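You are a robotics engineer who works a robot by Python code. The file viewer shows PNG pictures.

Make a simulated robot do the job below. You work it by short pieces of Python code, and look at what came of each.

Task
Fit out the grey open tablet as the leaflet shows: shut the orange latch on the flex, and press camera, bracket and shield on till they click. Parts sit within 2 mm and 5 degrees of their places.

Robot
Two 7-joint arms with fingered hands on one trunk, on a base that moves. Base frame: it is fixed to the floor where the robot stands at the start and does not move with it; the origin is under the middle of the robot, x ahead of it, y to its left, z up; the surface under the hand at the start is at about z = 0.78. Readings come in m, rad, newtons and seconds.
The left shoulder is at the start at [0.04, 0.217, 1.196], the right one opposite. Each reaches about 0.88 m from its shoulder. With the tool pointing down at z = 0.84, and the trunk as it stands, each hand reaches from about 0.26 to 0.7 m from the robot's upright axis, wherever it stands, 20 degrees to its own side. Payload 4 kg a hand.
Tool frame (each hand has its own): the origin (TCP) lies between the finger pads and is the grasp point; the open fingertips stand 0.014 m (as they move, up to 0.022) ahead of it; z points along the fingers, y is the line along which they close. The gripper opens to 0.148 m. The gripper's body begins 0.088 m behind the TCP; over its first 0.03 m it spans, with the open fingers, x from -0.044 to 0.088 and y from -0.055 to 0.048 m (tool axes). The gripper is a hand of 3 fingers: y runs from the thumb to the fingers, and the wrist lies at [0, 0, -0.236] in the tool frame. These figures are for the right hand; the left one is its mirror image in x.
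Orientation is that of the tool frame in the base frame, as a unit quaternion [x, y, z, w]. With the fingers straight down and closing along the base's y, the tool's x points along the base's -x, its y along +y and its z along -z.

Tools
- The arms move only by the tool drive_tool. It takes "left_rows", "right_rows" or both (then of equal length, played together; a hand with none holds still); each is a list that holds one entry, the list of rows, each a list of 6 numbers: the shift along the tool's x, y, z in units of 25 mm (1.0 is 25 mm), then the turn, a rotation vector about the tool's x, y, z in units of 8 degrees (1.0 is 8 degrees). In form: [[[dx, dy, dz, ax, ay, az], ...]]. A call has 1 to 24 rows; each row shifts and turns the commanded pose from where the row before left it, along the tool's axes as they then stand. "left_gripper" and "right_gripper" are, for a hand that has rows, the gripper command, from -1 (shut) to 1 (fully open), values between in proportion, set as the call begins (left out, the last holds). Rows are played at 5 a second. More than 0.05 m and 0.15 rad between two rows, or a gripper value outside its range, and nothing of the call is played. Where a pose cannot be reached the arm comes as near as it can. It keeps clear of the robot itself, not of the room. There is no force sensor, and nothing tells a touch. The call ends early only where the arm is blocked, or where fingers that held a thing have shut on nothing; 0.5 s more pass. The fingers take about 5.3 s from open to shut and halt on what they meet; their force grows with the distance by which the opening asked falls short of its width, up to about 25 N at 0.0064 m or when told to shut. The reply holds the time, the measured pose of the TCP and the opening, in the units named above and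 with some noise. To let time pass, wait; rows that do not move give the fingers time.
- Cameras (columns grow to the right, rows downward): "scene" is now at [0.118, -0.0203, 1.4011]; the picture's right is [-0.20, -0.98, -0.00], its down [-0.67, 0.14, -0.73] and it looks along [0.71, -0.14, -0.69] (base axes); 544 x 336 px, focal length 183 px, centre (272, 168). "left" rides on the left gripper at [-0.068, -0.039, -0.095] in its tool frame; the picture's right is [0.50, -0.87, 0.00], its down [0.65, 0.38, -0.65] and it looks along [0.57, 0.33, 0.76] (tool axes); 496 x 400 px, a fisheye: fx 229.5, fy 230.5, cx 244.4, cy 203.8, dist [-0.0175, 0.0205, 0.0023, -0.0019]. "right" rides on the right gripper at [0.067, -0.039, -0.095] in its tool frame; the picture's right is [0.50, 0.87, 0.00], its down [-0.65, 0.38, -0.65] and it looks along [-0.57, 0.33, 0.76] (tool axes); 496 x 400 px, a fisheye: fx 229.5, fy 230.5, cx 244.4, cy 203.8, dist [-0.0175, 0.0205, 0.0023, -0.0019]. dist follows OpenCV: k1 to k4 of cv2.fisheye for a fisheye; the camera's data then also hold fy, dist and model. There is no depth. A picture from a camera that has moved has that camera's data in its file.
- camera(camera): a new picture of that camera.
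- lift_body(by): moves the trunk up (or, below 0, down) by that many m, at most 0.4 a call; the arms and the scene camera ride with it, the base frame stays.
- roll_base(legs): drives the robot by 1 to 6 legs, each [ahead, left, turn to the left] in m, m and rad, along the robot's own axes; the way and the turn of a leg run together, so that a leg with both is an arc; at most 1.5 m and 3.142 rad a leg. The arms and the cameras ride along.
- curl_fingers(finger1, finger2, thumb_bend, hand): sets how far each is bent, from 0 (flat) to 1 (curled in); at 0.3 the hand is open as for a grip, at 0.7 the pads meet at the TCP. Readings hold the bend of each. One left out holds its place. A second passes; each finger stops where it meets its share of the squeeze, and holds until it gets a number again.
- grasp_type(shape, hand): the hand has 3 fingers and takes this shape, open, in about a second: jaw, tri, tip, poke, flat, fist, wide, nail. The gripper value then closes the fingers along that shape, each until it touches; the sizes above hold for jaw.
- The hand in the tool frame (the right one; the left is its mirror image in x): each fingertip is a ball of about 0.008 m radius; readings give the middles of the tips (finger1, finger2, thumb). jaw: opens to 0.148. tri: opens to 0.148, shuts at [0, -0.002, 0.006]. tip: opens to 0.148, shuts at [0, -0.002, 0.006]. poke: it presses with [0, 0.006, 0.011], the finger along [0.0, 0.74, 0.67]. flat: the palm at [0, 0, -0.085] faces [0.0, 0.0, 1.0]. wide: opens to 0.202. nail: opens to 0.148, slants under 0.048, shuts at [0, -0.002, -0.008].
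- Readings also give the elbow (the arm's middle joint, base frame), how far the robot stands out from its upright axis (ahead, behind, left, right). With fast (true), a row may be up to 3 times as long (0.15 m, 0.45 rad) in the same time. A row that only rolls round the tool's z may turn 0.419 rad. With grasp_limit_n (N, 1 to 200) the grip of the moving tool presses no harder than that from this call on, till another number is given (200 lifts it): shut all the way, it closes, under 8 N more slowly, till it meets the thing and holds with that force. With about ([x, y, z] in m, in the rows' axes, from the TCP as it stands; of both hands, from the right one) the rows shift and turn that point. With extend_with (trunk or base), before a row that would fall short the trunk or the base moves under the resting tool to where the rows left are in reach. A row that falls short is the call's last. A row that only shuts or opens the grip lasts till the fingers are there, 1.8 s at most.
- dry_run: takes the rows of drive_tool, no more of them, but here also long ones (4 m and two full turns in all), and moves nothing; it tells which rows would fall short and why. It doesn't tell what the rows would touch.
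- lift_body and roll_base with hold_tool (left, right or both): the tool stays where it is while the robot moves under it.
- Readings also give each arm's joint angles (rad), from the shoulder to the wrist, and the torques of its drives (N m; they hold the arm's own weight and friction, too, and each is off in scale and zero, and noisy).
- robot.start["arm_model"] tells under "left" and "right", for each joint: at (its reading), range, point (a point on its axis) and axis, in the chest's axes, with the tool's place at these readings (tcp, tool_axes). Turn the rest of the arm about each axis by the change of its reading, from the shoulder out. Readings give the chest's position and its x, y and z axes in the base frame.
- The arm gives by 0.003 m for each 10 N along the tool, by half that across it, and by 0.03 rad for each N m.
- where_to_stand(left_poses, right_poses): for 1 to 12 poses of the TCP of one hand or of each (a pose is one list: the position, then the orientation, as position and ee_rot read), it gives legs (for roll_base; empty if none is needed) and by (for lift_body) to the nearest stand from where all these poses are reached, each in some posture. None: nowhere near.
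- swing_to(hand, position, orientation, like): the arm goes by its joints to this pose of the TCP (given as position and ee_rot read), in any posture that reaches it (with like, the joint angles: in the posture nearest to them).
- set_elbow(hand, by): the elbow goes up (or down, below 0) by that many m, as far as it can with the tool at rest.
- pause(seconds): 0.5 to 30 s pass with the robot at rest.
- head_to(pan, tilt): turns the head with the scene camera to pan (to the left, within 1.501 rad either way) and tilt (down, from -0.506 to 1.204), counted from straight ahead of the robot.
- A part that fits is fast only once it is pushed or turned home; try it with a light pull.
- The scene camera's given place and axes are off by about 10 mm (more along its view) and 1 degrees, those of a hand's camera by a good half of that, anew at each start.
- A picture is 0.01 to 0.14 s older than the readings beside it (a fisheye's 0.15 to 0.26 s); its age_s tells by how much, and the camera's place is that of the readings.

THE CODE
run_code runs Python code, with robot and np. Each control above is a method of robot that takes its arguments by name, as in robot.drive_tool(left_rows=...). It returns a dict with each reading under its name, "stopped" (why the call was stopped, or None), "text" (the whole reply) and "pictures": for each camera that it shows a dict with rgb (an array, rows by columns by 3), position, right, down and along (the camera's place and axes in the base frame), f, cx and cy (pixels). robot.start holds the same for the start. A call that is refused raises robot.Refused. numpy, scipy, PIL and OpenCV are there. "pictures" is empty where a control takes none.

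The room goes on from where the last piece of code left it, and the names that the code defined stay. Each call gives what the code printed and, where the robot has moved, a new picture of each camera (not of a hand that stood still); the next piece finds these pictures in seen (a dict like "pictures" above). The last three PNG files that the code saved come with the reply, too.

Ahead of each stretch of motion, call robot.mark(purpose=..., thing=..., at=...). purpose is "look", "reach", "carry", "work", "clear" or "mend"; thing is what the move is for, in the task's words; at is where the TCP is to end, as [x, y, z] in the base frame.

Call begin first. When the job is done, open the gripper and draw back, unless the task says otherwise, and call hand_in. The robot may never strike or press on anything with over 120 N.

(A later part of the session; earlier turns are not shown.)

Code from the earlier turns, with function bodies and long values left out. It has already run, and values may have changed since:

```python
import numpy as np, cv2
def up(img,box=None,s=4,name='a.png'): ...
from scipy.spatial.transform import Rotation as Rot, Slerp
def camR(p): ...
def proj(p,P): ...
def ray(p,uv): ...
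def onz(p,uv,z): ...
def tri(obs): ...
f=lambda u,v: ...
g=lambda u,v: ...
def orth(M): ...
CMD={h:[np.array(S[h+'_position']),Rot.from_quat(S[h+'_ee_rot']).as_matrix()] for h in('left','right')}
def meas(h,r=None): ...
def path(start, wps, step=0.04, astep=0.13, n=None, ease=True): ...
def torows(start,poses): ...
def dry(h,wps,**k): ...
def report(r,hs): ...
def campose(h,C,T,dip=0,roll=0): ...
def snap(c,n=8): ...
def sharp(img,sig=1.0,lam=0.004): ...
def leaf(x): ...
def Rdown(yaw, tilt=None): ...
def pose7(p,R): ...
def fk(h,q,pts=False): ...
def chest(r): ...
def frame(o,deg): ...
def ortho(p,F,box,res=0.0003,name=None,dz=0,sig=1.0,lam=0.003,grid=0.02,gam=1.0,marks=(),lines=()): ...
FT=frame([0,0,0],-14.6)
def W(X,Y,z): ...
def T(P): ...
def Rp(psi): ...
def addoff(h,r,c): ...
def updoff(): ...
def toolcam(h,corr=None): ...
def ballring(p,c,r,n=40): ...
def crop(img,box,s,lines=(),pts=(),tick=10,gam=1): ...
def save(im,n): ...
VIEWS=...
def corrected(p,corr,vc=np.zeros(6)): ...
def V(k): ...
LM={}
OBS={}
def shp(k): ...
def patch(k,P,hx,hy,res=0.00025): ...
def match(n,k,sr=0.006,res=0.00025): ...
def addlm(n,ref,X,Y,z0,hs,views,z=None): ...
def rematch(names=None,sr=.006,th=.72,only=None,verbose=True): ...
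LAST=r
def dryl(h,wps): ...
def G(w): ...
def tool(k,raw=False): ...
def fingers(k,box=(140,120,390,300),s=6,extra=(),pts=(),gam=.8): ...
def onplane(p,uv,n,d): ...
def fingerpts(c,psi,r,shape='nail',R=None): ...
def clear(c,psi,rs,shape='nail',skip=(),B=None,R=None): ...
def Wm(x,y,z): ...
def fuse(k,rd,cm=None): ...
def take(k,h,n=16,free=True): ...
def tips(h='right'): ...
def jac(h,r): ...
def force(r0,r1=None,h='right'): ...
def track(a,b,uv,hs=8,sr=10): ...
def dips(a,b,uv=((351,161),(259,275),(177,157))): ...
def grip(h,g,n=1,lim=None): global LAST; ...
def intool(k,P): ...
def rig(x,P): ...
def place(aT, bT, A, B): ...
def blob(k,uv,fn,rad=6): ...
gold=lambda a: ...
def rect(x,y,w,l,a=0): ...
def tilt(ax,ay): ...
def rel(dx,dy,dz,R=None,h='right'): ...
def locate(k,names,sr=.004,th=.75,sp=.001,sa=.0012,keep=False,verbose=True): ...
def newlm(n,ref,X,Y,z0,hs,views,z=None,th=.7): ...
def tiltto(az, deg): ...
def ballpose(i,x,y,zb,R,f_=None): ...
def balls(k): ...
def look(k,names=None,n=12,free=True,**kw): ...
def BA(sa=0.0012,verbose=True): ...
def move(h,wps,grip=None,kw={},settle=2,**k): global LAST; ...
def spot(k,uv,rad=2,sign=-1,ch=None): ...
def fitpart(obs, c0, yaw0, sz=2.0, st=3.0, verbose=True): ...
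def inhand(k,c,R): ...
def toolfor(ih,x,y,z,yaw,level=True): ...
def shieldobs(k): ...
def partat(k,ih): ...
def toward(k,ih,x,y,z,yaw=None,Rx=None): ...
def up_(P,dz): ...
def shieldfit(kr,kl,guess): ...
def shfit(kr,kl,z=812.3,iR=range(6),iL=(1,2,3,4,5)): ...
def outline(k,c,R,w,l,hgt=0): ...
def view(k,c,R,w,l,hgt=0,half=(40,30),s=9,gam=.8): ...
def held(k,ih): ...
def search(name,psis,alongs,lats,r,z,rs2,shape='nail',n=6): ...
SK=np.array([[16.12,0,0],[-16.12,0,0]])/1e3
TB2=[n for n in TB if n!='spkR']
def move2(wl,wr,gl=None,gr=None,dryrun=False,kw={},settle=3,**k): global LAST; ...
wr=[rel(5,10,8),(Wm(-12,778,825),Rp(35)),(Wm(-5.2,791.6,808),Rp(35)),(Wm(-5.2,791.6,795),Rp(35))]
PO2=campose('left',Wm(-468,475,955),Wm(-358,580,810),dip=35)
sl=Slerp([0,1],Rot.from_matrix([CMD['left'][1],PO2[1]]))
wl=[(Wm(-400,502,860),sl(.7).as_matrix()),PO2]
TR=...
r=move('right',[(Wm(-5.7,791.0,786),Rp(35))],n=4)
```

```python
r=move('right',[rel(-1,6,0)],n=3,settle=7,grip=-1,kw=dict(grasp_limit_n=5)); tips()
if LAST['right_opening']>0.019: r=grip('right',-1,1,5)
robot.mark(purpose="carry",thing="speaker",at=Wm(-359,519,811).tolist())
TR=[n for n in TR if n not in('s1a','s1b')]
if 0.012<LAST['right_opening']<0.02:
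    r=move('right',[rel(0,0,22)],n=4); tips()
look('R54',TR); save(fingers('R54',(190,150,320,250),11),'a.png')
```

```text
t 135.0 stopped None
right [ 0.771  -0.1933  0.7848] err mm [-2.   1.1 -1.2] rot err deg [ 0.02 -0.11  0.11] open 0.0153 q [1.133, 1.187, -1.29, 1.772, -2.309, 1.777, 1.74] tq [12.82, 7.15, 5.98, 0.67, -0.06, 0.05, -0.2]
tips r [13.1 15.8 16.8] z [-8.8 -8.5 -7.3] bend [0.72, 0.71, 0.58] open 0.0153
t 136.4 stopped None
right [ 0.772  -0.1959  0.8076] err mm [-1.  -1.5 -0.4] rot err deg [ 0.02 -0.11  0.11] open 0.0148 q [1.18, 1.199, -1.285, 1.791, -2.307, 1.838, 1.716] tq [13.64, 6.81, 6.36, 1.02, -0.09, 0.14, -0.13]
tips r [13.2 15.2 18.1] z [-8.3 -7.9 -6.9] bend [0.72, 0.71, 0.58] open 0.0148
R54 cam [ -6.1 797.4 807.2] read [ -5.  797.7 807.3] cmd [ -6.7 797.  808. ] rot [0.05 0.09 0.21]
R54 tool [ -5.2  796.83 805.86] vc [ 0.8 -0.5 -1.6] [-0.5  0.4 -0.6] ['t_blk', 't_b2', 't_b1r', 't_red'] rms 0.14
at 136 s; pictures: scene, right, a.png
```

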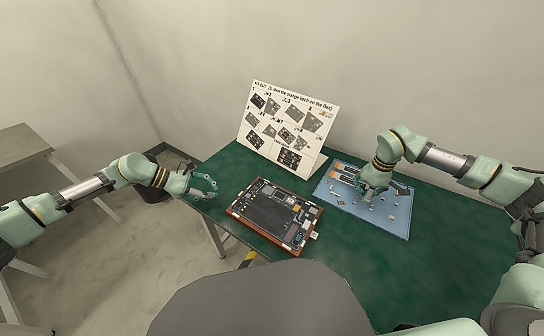

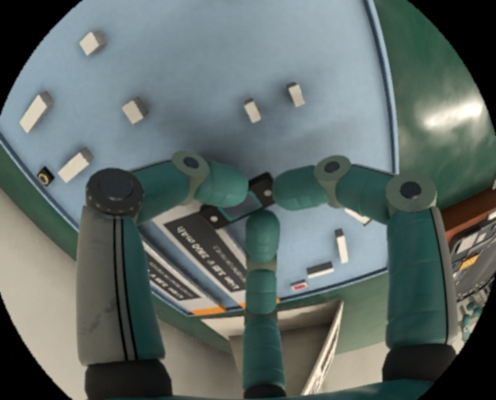

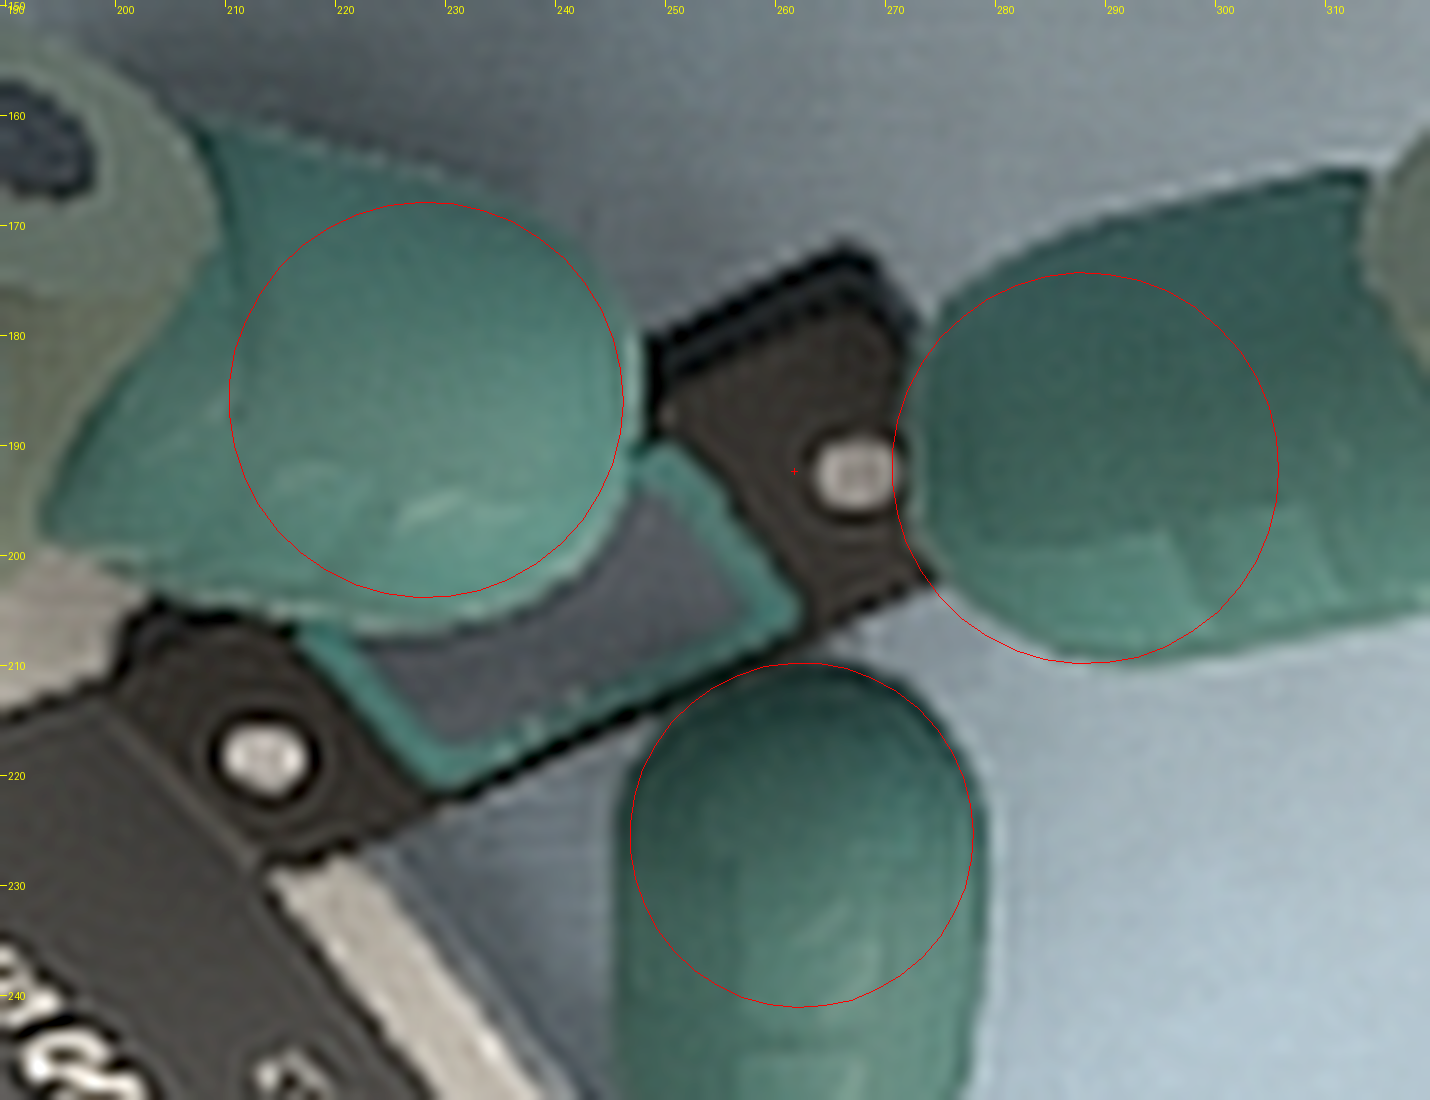

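```python
tz=T(tool('R54')[0])*1e3; print(tz)
ob=[('R54',SK[0],spot('R54',(213.6,218.4),4,1)),('R54',SK[1],spot('R54',(267.3,192.6),4,1))]
print(ob)
c_,R_=fitpart(ob,tz+[-2,12,3.3],98,sz=.3,st=1); IH=inhand('R54',c_,R_); print(IH[0]*1e3)
save(fingers('R54'),'a.png'); save(view('R54',c_,R_,.0413,.0153,.0045,half=(60,45),s=8),'b.png')
P=toolfor(IH,-359.4,529.8,821,89.7,level=False); print(T(P[0])*1e3, np.degrees(np.arctan2(*T(-P[1][:,1])[[1,0]])))
tips()
ortho(V('L25'),FT,(-.385,-.325,.49,.66),.00016,'c.png',dz=0.808-FT[0][2],grid=.01,lines=[rect(-359.4,529.8,15.3,41.3,-.3)]);
```

```text
[ -5.1975 796.8289 805.8586]
[('R54', array([0.0161, 0.    , 0.    ]), array([213.6651, 218.3097])), ('R54', array([-0.0161,  0.    ,  0.    ]), array([267.1146, 192.6954]))]
part [ -6.13 809.69 809.12  -0.34  -0.05  97.88] sd [0.2 0.1 0.3 0.6 1.  0.5] rms px 0.02
[-11.0516  -6.6463  -3.2516]
[-360.3055  516.9357  817.7484] 26.99582788601961
tips r [13.2 15.2 18.1] z [-8.3 -7.9 -6.9] bend [0.72, 0.71, 0.58] open 0.0148
at 136 s; pictures: a.png, b.png, c.png
```

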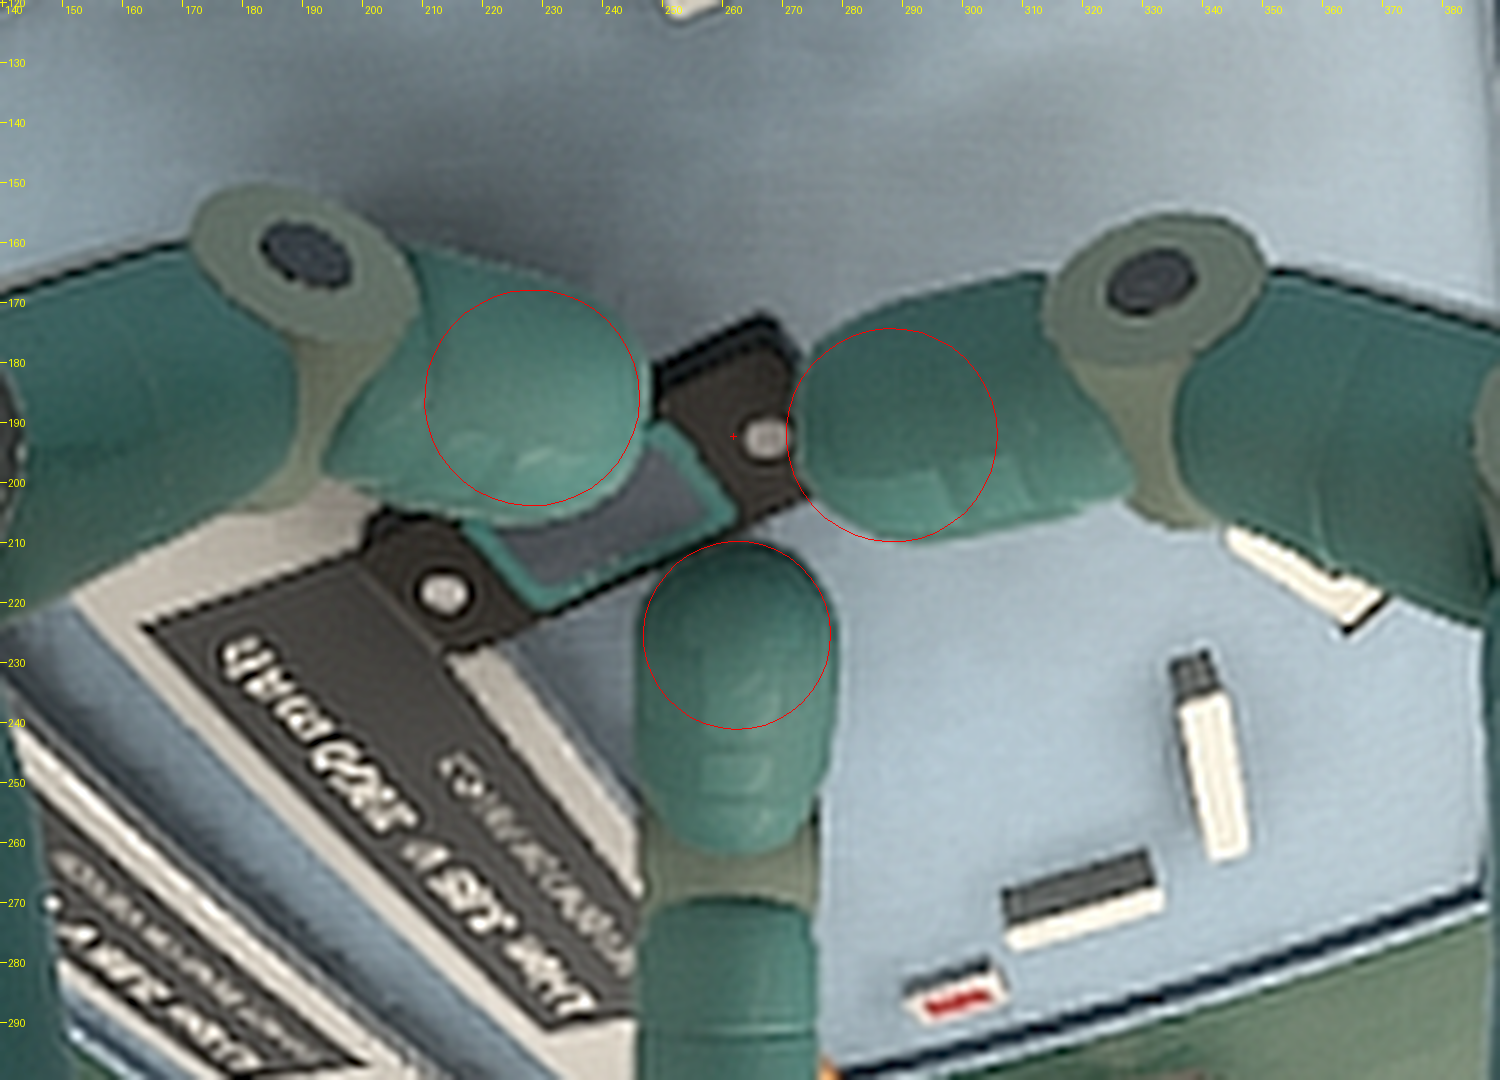

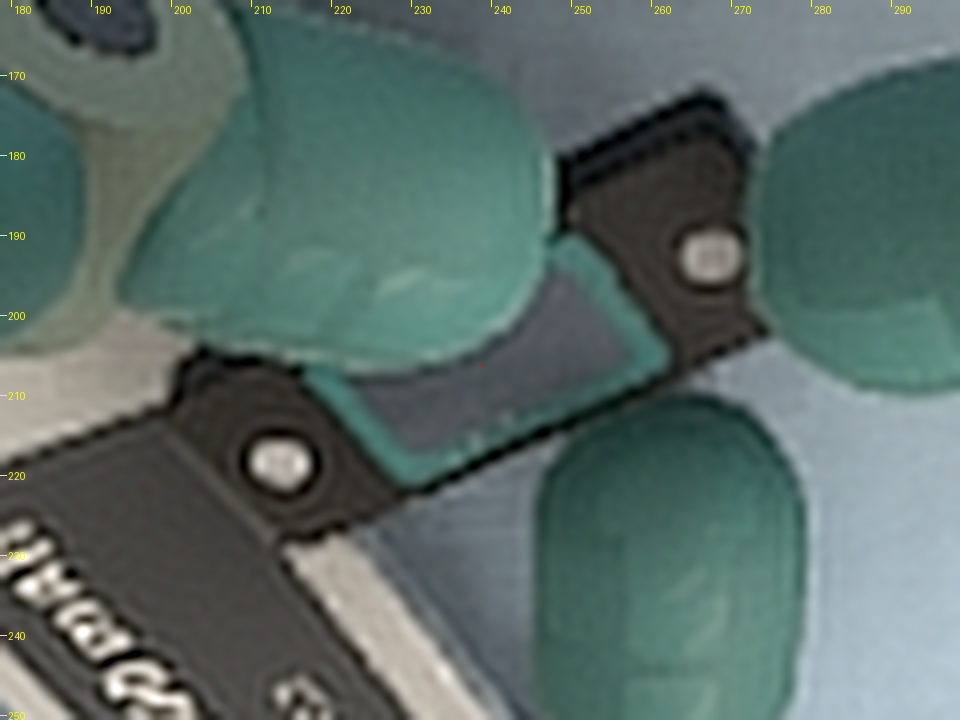

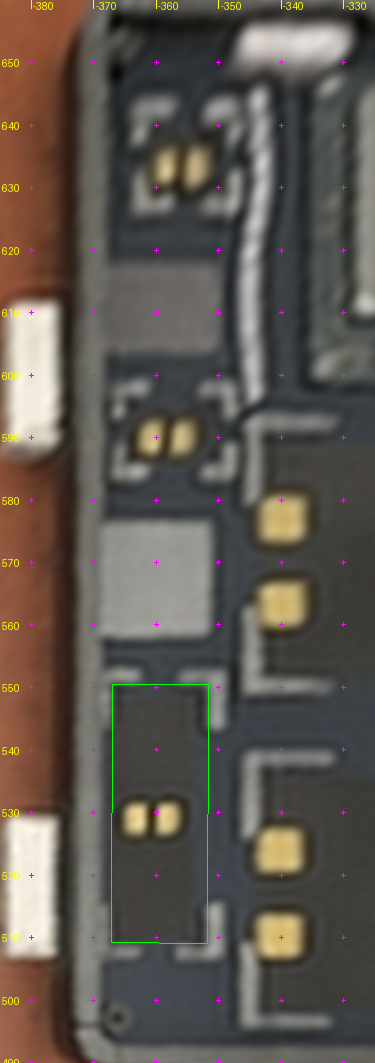

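```python
pl,Rl=CMD['left']; print(T(pl)*1e3,[np.round(T(Rl[:,i]),2) for i in range(3)])
Rx=tiltto(0,4); c0=Wm(-359.4,529.8,821); Rt=Rx@P[1]; P1=(c0-Rt@IH[0],Rt)
Lp=fingerpts(T(pl)*1e3,0,12,'jaw',Rl); 
body=lambda p,R,s:np.array([np.r_[T(p+R@np.array([x*s,y,z])/1e3)*1e3,5] for x in(-44,0,44,88) for y in(-55,0,48) for z in(-88,-118,-150,-200) if not(x==88 and (y>-50 or z<-120))])
A=np.vstack([Lp,body(pl,Rl,-1)]); B=np.vstack([fingerpts(T(P1[0])*1e3,0,22,'nail',P1[1]),body(*P1,1)])
D=np.linalg.norm(A[:,None,:3]-B[None,:,:3],axis=2)-A[:,None,3]-B[None,:,3]; i,j=np.unravel_index(D.argmin(),D.shape); print(D.min(),A[i],B[j])
wps=[rel(-4,-4,26),(Wm(-150,680,845),Rp(32)),(P1[0]+Wm(25,20,20),P1[1]),up_(P1,6),P1]
dry('right',wps,n=20);
save(crop(sharp(VIEWS['L25'][1]['avg']),(0,0,496,400),2),'a.png')
```

```text
[-448.2666  493.3086  834.811 ] [array([-0.04, -0.73, -0.68]), array([-0.82,  0.42, -0.4 ]), array([ 0.57,  0.54, -0.61])]
45.872202539817245 [-435.0033  491.5927  835.8786    8.    ] [-395.1219  540.1934  836.4779    9.    ]
every row is in reach
right fingertips at the last pose, as now bent (base frame): [[0.576, 0.221, 0.827], [0.6, 0.229, 0.828], [0.593, 0.2, 0.824]]
at 136 s; pictures: scene, a.png
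```

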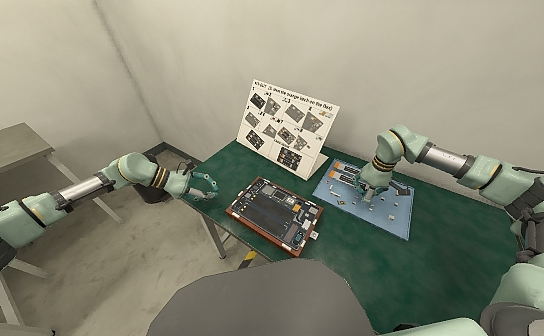

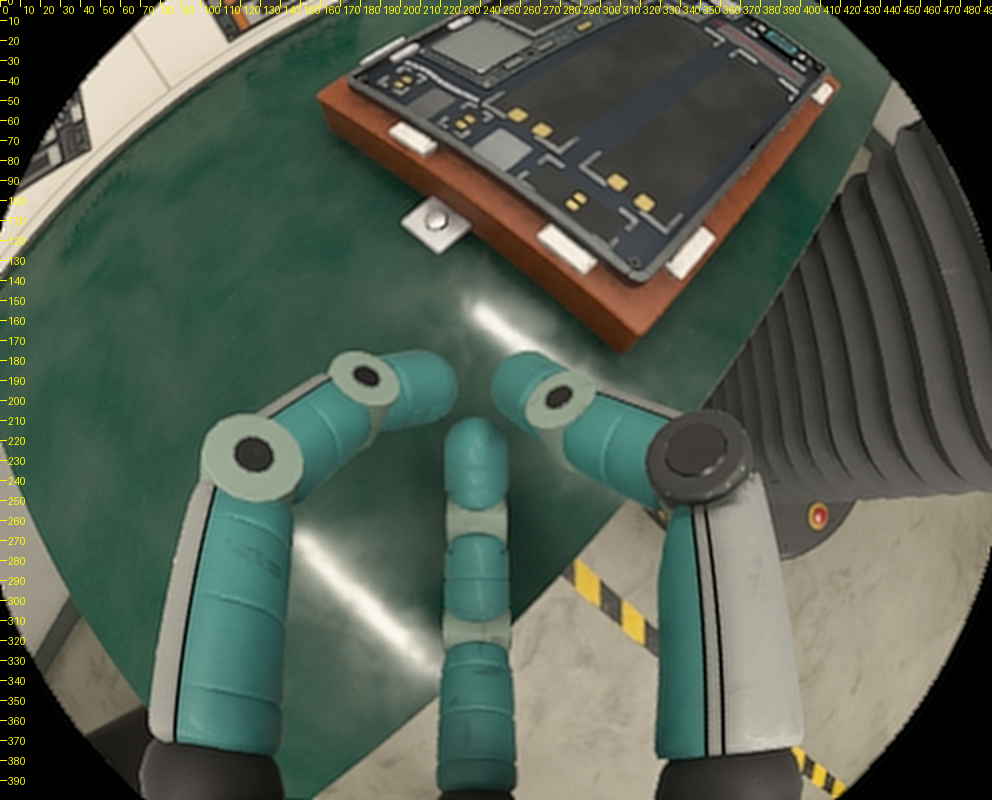

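```python
Rx=tiltto(0,3)@tiltto(90,2); Rt=Rx@P[1]; P1=(c0-Rt@IH[0],Rt)
robot.mark(purpose='carry',thing='speaker',at=[float(x) for x in P1[0]-[0,0,.008]])
move('right',[rel(-4,-4,26),(Wm(-150,680,845),Rp(32)),(P1[0]+Wm(25,20,20),P1[1]),up_(P1,6),P1],n=20,settle=4)
look('R55',TB2,sp=.002,sa=.002); take('L26','left'); locate('L26',TB2,sp=.002,sa=.002); partat('R55',IH)
save(crop(sharp(VIEWS['R55'][1]['avg']),(0,0,496,400),3),'a.png'); save(crop(sharp(VIEWS['L26'][1]['avg']),(160,0,400,180),5),'b.png')
```

```text
t 141.9 stopped None
right [0.589  0.2196 0.821 ] err mm [-2.   1.1  2.7] rot err deg [ 0.29 -0.2   0.07] open 0.0148 q [1.276, 0.171, -1.337, 1.59, -2.569, 2.07, 2.517] tq [20.11, 0.48, 6.44, 1.79, 0.01, 0.09, -0.13]
R55 cam [-361.6  514.9  819.2] read [-361.   515.8  820.7] cmd [-360.5  516.8  818.3] rot [-0.08  0.46  0.21]
R55 tool [-361.79  514.28  819.32] vc [-0.8 -1.6  0.1] [ 0.1 -0.1  0. ] ['gold', 'cpu'] rms 0.1
L26 cam [-451.6  494.2  832.8] read [-451.8  495.8  832.7] cmd [-448.3  493.3  834.8] rot [-0.1  -0.02 -0.31]
L26 tool [-451.36  495.72  832.78] vc [0.3 0.7 0. ] [-0.1 -0.9  0.5] ['gold', 'xtal', 'campad', 'batA'] rms 0.15
part at [-360.76  527.26  822.04] yaw 90.06 tilt [-2.5  3.4]
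at 142 s; pictures: scene, right, a.png, b.png
```

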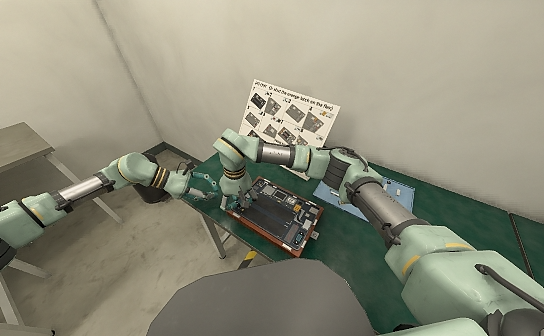

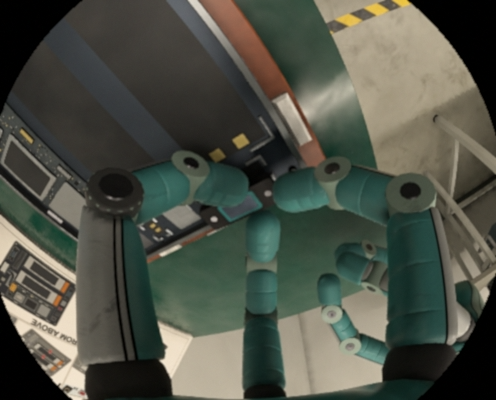

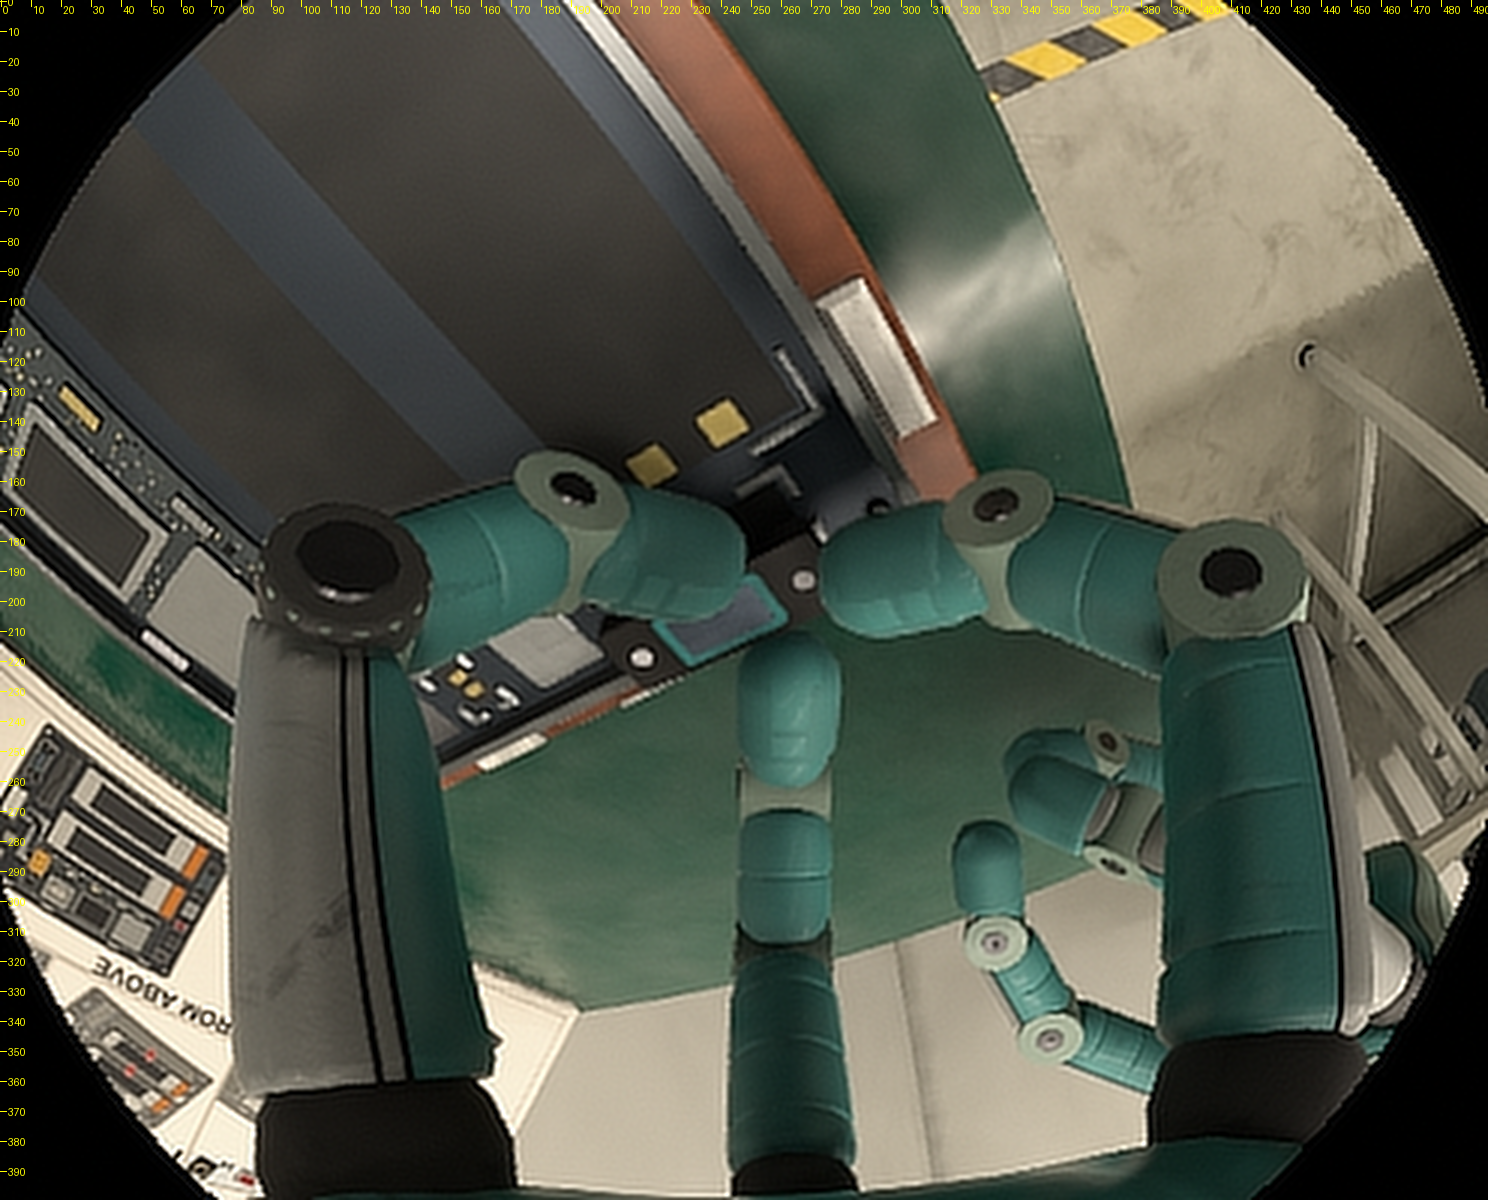

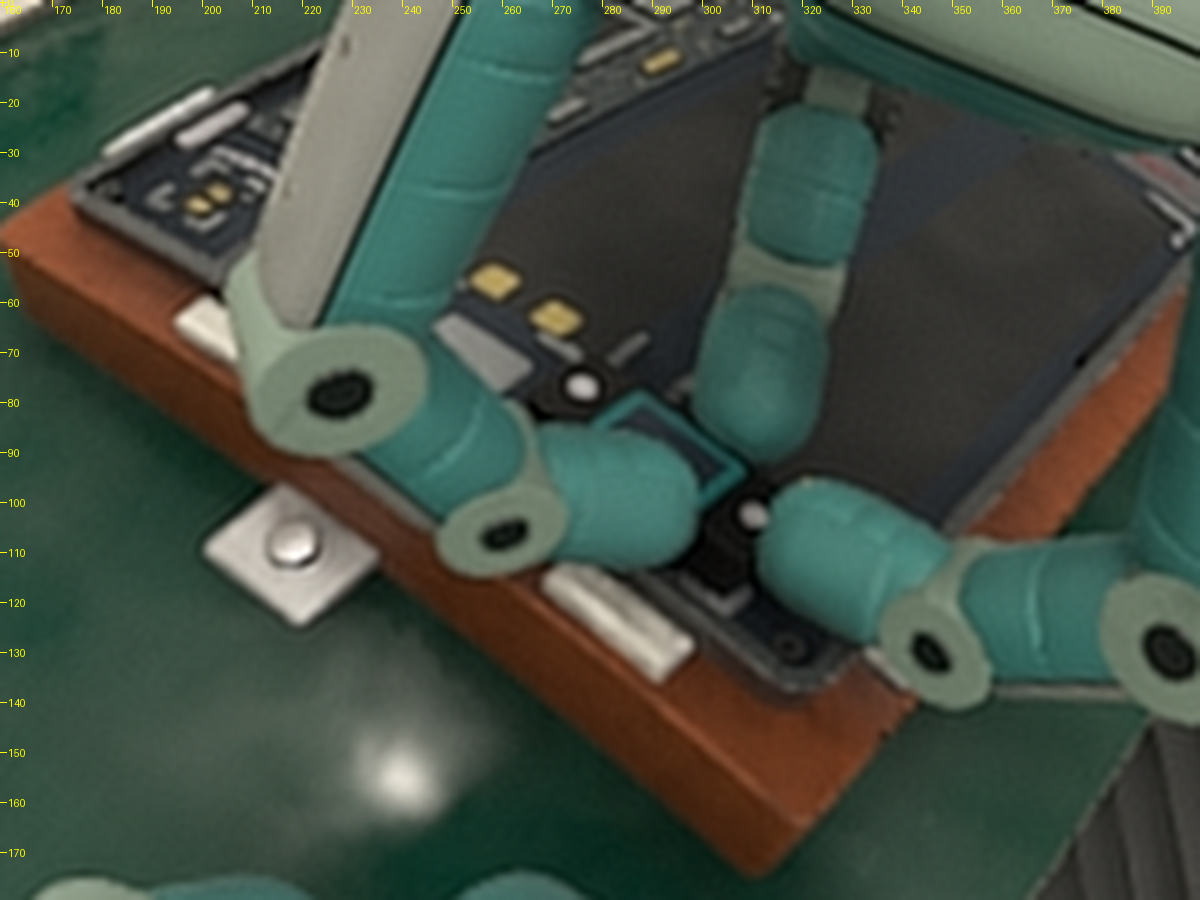

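```python
for n in TB2: print(n,np.round(T(LM[n]['P'])*1e3,1),LM[n]['ref'],LM[n]['hs']*1e3,[k for (m,k) in OBS if m==n])
gold=lambda im:im[...,0]+im[...,1]-im[...,2]
pr={'pB1':((322.5,101.5),(240.5,141)),'pB2':((308.5,91),(217,155)),'pR':((232.5,62),(155.5,228))}
for n,(a,b) in pr.items():
    ua=spot('L25',a,6,1,gold); ub=spot('R55',b,10 if n!='pR' else 7,1,gold); X,e=tri([(V('L25'),ua),(V('R55'),ub)]); print(n,ua,ub,np.round(T(X)*1e3,2),e)
ua=spot('L25',(317,130.5),2,-1); ub=spot('R55',(292.5,168.5),3,-1); X,e=tri([(V('L25'),ua),(V('R55'),ub)]); print('hole',ua,ub,np.round(T(X)*1e3,2),e)
box=(-.385,-.325,.485,.605)
ims=[ortho(V(k),FT,box,.00014,None,dz=0.808-FT[0][2],grid=.01,gam=.7,lines=[rect(-359.4,529.8,15.3,41.3,-.3)]) for k in('L25','L26','R55')]
save(np.hstack(ims),'a.png')
print([ (k,np.round(T(V(k)['position'])*1e3)) for k in VIEWS if k[0]=='L'])
```

```text
chipS [-146.4  609.5  807.5] L4 [9. 8.] ['L4', 'R2', 'R3', 'L2', 'L1', 'R1', 'L5', 'L6', 'R16', 'R25', 'L10']
chipB [-186.4  638.7  807.9] L4 [9. 8.] ['L4', 'R2', 'R3', 'L2', 'L1', 'L3', 'L5', 'L6', 'L10']
gold [-251.7  604.1  808.4] L4 [9. 6.] ['L4', 'R2', 'R3', 'L5', 'L6', 'R15', 'R16', 'R21', 'R25', 'L10']
simtxt [-136.7  630.5  810.1] L4 [11.5  4.5] ['L4', 'R11', 'R15', 'R16', 'R21', 'R25']
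simc [-149.2  625.   809.8] L4 [3.5 3.5] ['L4', 'L5', 'R11', 'L6', 'R15', 'R16', 'R25', 'L10']
wire [-159.2  508.8  806.2] L4 [7. 7.] ['L4', 'L5', 'R11', 'L0', 'L6', 'R12', 'R13', 'R14', 'R21', 'R25', 'L10']
xtal [-222.8  603.9  808.5] L4 [8.  3.5] ['L4', 'L5', 'R11', 'L6', 'R12', 'R13', 'R14', 'R15', 'R21', 'R25', 'L10']
cpu [-260.1  628.7  809.5] L5 [22. 15.] ['L5', 'R2', 'R3', 'L6', 'R16', 'R21', 'L10']
ant1 [-214.7  651.6  808.8] L4 [10.  4.] ['L4', 'R2', 'R3', 'L5', 'L6', 'R21', 'R25', 'L10']
ant2 [-162.4  651.8  808.9] L4 [11.  4.] ['L4', 'R2', 'R3', 'L2', 'L1', 'L3', 'L5', 'R15', 'R16']
spkL [-358.9  529.5  806.2] L0 [7. 7.] ['L0', 'R2', 'R3', 'L5', 'L6', 'R21', 'L10']
campad [-353.9  635.4  806.8] L2 [7. 6.] ['L2', 'L0', 'L1', 'L5', 'L6', 'L10']
batA [-337.6  571.7  805.6] L0 [ 7. 14.] ['L0', 'R2', 'R3', 'R1', 'R15', 'R16', 'R21', 'R25']
batB [-337.9  517.3  805.3] L0 [ 7. 14.] ['L0', 'R2', 'R3', 'L4', 'R1', 'R11', 'R12', 'R13', 'R14', 'R15']
slots [-134.9  632.9  810.1] R11 [10.   2.8] ['R11', 'L4', 'R12', 'R13', 'R14', 'R15', 'R16', 'R25']
simc2 [-148.8  646.6  810.1] R11 [3. 3.] ['R11', 'L4', 'L5', 'L6', 'R12', 'R13', 'R14', 'R15', 'R16', 'R21', 'R25', 'L10']
lab [-221.   629.8  809. ] R16 [11.  8.] ['R16', 'L4', 'R21']
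shl [-186.8  614.2  811.5] R35 [6.  8.5] ['R35']
brk1 [-133.2  562.   811.4] R43 [2.5 2.2] ['R43', 'R47']
pB1 [321.7444 101.0111] [240.3358 140.545 ] [-338.29  510.83  805.51] [array([0., 0.]), array([-0.,  0.])]
pB2 [308.2192  90.6911] [217.6912 153.7039] [-338.08  524.51  805.28] [array([0.2, 0.2]), array([-0.4,  0.3])]
pR [232.1042  60.5938] [154.6761 225.7914] [-356.34  592.35  804.74] [array([0. , 0.1]), array([-0.1,  0.1])]
hole [316.7378 130.7612] [291.4524 167.3717] [-365.75  496.96  806.99] [array([0.4, 0.4]), array([-0.6,  0.4])]
[('L1', array([-443.,  643., 1040.])), ('L2', array([-435.,  647., 1041.])), ('L3', array([-376.,  765., 1007.])), ('L4', array([-140.,  653.,  942.])), ('L0', array([-145.,  495., 1154.])), ('L5', array([-294.,  517.,  981.])), ('L6', array([-295.,  517.,  981.])), ('L10', array([-295.,  517.,  981.])), ('L11', array([-295.,  517.,  980.])), ('L12', array([-295.,  517.,  981.])), ('L13', array([-295.,  517.,  980.])), ('L14', array([-295.,  517.,  981.])), ('L15', array([-295.,  516.,  981.])), ('L16', array([-295.,  517.,  981.])), ('L17', array([-295.,  517.,  980.])), ('L18', array([-295.,  517.,  980.])), ('L19', array([-296.,  517.,  980.])), ('L20', array([-296.,  517.,  980.])), ('L21', array([-296.,  517.,  980.])), ('L22', array([-295.,  517.,  980.])), ('L23', array([-296.,  517.,  981.])), ('L24', array([-296.,  517.,  981.])), ('L25', array([-462.,  481.,  948.])), ('L26', array([-463.,  480.,  947.]))]
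at 142 s; pictures: a.png
```

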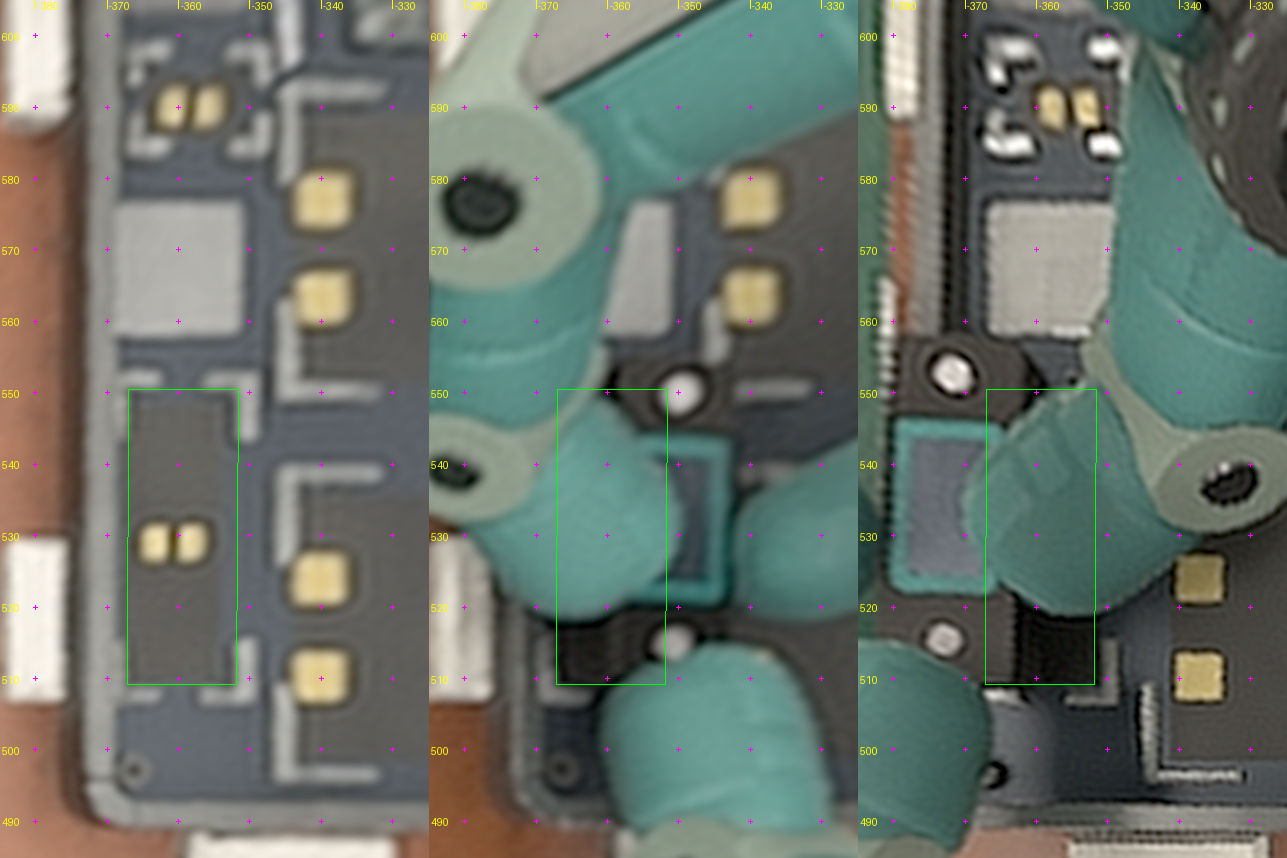

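```python
def setlm(n,ref,uv,z,hs):
    LM[n]=dict(P=onz(V(ref),np.array(uv),z/1e3),ref=ref,refuv=np.array(uv),hs=np.array(hs)/1e3,views=[]); print(n,np.round(T(LM[n]['P'])*1e3,2))
for n,a,hs in [('lB1',(322,101),(6,6)),('lB2',(308.3,90.7),(6,6)),('lA1',(271,64.5),(6,6)),('lA2',(259,57),(6,6)),('lR',(232,60.6),(6,4.5)),('lS',(287.5,100),(6,4.5)),('lC',(201,40.5),(6,4.5))]:
    setlm(n,'L25',spot('L25',a,6,1,gold),805.4,hs)
setlm('lhole','L25',spot('L25',(317,130.5),2,-1),807,(3.5,3.5))
for n,a,r,hs in [('rB1',(240.3,140.5),10,(6,6)),('rR',(154.7,225.8),7,(6,4.5))]: setlm(n,'R55',spot('R55',a,r,1,gold),805.4,hs)
setlm('rB2','R55',proj(V('R55'),LM['lB2']['P']),805.4,(5,5))
LL=['lB1','lB2','lA1','lA2','lR','lS','lC','lhole','gold','xtal']; RL=['rB1','rB2','rR','gold','cpu','xtal']
locate('L26',LL,sp=.002,sa=.002)
def spkobs(k,g): return [(k,m,spot(k,u,4 if k[0]=='R' else 3,1)) for m,u in zip(SK,g)]
c_,R_=fitpart(spkobs('R55',[(213.6,218.4),(267.3,192.6)])+spkobs('L26',[(275.6,76.3),(310,102)]),[-360.7,527.3,822],90,sz=2,st=5)
IH2=inhand('R55',c_,R_); print(IH[0]*1e3,IH2[0]*1e3)
save(np.hstack([view(k,c_,R_,41.3,15.3,4.5,half=(50,40),s=7,gam=.6) for k in('R55','L26')]),'a.png')
```

```text
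lB1 [-338.19  510.86  805.4 ]
lB2 [-338.08  524.71  805.4 ]
lA1 [-337.78  564.86  805.4 ]
lA2 [-337.61  578.76  805.4 ]
lR [-356.77  591.94  805.4 ]
lS [-359.17  530.01  805.4 ]
lC [-354.11  636.06  805.4 ]
lhole [-365.74  497.35  807.  ]
rB1 [-338.35  510.84  805.4 ]
rR [-355.81  591.47  805.4 ]
rB2 [-338.08  524.71  805.4 ]
L26 tool [-451.37  495.43  832.98] vc [0.3 0.5 0.2] [0.1 0.1 1.7] ['lA1', 'lA2', 'lC', 'lhole', 'gold', 'xtal'] rms 0.08
part [-361.25  527.35  821.73   -0.64    0.02   88.38] sd [0.1 0.1 0.1 0.3 5.  0.3] rms px 0.27
[-11.0516  -6.6463  -3.2516] [-11.3598  -6.2744  -2.9184]
at 142 s; pictures: a.png
```

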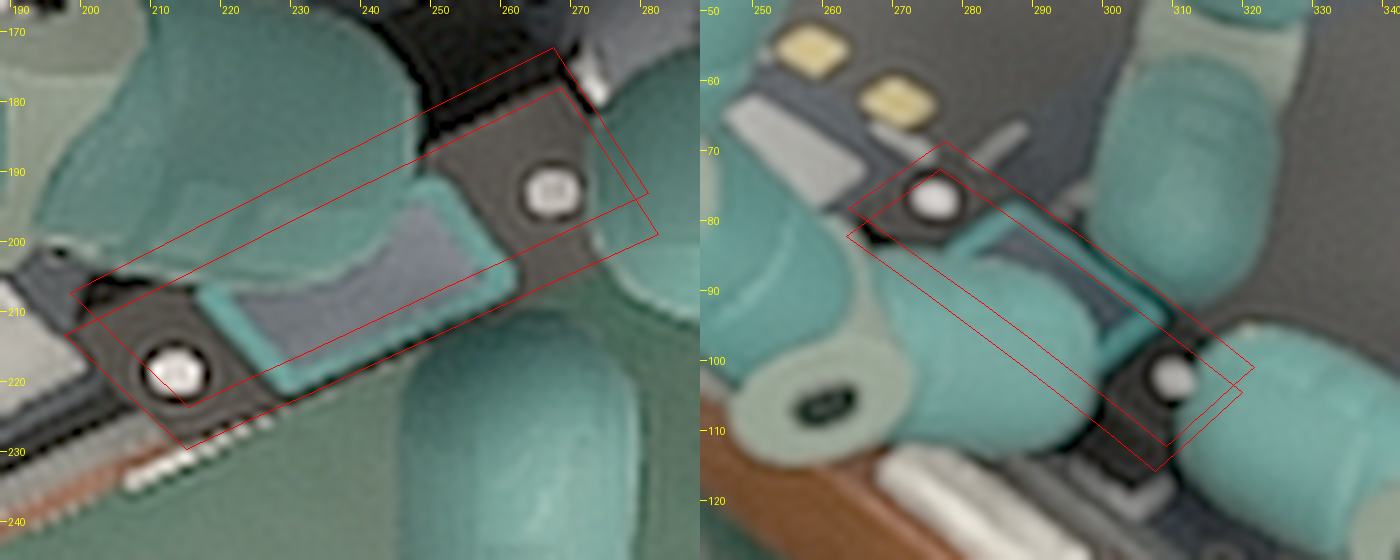

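```python
c_,R_=fitpart(spkobs('R55',[(213.6,218.4),(267.3,192.6)])+spkobs('L26',[(275.6,76.3),(310,102)]),[-360.7,527.3,822],90,sz=2,st=5,verbose=False)
R_=tilt(0,3.4)@R_; IH=inhand('R55',c_,R_)
Pn=toward('R55',IH,-359.7,529.0,816.2,89.5,tiltto(90,1.5))
move('right',[Pn],n=4,settle=3); r_free=LAST
def both(kr,kl):
    look(kr,RL,sp=.002,sa=.002); take(kl,'left'); locate(kl,LL,sp=.002,sa=.002)
def spk2(kr,kl):
    c,y=partat(kr,IH); cc,RR=held(kr,IH)
    c_,R_=fitpart(sum([spkobs(k,proj(V(k),cc+SK@RR.T)) for k in(kr,kl)],[]),c,y,sz=2,st=5)
    save(np.hstack([view(k,c_,R_,41.3,15.3,4.5,half=(50,40),s=7,gam=.6) for k in(kr,kl)]),'a.png'); return c_,R_
both('R56','L27'); spk2('R56','L27'); print(balls('R56')); dips('R55','R56',[(335,166),(262,280),(190,161)])
```

```text
part at [-361.25  527.35  821.73] yaw 88.42 tilt [-0.6  3.4]
t 143.3 stopped None
right [0.5905 0.2161 0.8139] err mm [-1.6 -0.3  0.8] rot err deg [ 0.12 -0.39  0.07] open 0.0148 q [1.26, 0.182, -1.332, 1.58, -2.552, 2.053, 2.487] tq [19.35, -0.38, 6.15, 1.63, -0.01, 0.02, -0.15]
R56 cam [-358.7  517.1  813.4] read [-358.   518.2  813.6] cmd [-358.7  518.4  813.1] rot [0.29 0.12 0.16]
R56 tool [-358.68  517.04  813.01] vc [-0.2 -0.9 -0.4] [ 1.   0.2 -1.3] ['rB1', 'rR', 'gold'] rms 0.06
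L27 cam [-451.7  494.2  832.8] read [-451.9  495.8  832.7] cmd [-448.3  493.3  834.8] rot [-0.1  -0.02 -0.31]
L27 tool [-451.46  495.38  833.06] vc [0.3 0.5 0.3] [-0.1  0.   1.2] ['lA1', 'lA2', 'lC', 'lhole', 'gold'] rms 0.08
part at [-358.38  530.16  815.17] yaw 89.36 tilt [-1.9  3.1]
part [-358.25  530.11  815.34   -1.95    0.02   89.46] sd [0.1 0.1 0.1 0.3 5.  0.3] rms px 0.26
[[-358.8  504.4  813.3]
 [-372.2  525.2  813.7]
 [-342.9  525.1  811.2]]
f1,f2,thumb px [array([0.19, 0.07, 0.97]), array([-0.02, -0.06,  0.99]), array([ 0.  , -0.01,  1.  ])]
at 143 s; pictures: scene, right, a.png
```

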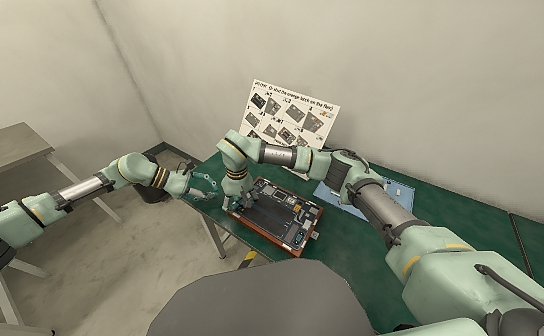

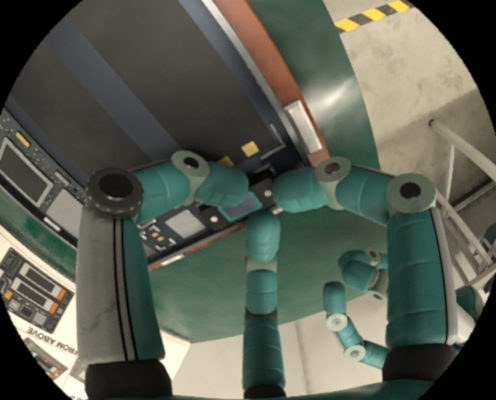

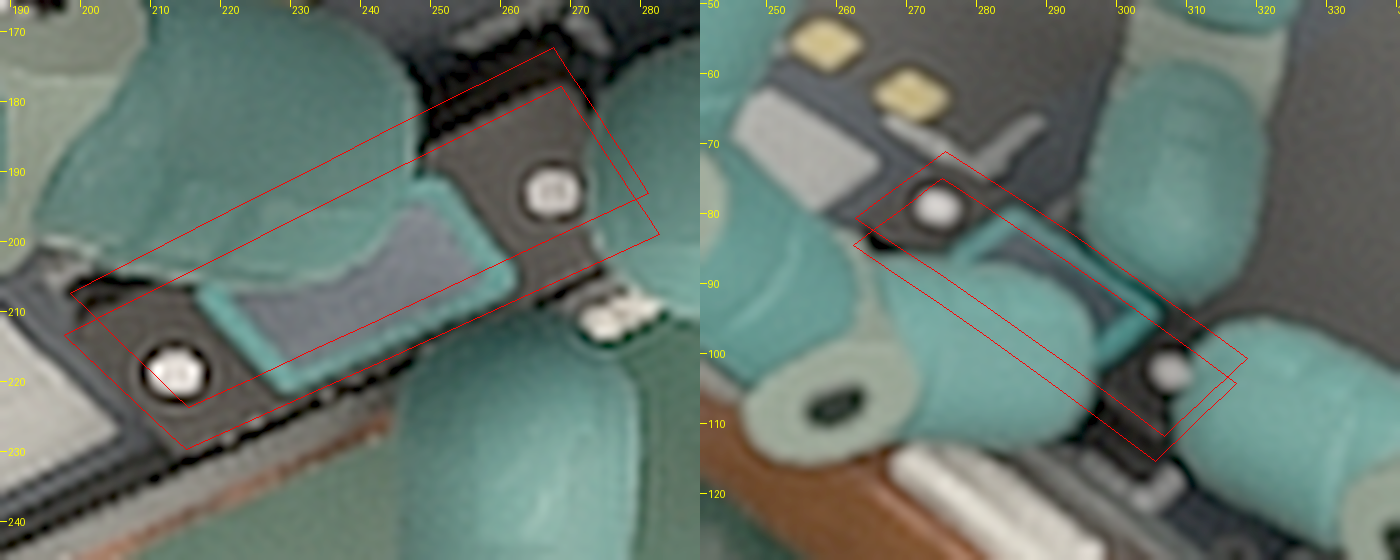

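```python
move('right',[rel(-0.8,-0.3,-3.0)],n=3,settle=3)
both('R57','L28'); spk2('R57','L28'); print(balls('R57')); dips('R56','R57',[(335,166),(262,280),(190,161)]); force(r_free)
```

```text
t 144.6 stopped None
right [0.5913 0.2168 0.8129] err mm [-0.7 -0.4  2.8] rot err deg [ 0.12 -0.39  0.07] open 0.0148 q [1.258, 0.182, -1.332, 1.574, -2.553, 2.049, 2.485] tq [19.14, -0.05, 5.86, 1.65, 0.05, 0.05, -0.17]
R57 cam [-359.3  517.6  812.1] read [-358.8  518.8  812.6] cmd [-359.5  518.1  810.1] rot [0.25 0.1  0.1 ]
R57 tool [-359.4   517.53  811.26] vc [-0.1 -0.6 -0.2] [ 0.5 -0.  -0.4] ['rB1', 'rR', 'gold'] rms 0.03
L28 cam [-451.6  494.2  832.9] read [-451.8  495.8  832.7] cmd [-448.3  493.3  834.8] rot [-0.1  -0.02 -0.31]
L28 tool [-451.5   495.35  833.12] vc [0.2 0.5 0.3] [-0.1  0.1  1.3] ['lA1', 'lA2', 'lC', 'gold'] rms 0.09
part at [-359.09  530.65  813.41] yaw 89.36 tilt [-1.9  3.1]
part [-358.85  530.58  813.72   -2.1     0.01   89.6 ] sd [0.1 0.1 0.1 0.3 5.  0.3] rms px 0.23
[[-359.5  504.9  811.5]
 [-371.6  525.8  810.7]
 [-343.6  525.6  809.5]]
f1,f2,thumb px [array([-0.03, -0.01,  0.99]), array([-0.03,  0.1 ,  1.  ]), array([-0.02, -0.  ,  1.  ])]
force on hand [-0.3 -0.   0.6] resid [ 0.09  0.21 -0.06  0.06  0.03 -0.04 -0.02]
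at 145 s; pictures: scene, a.png
```

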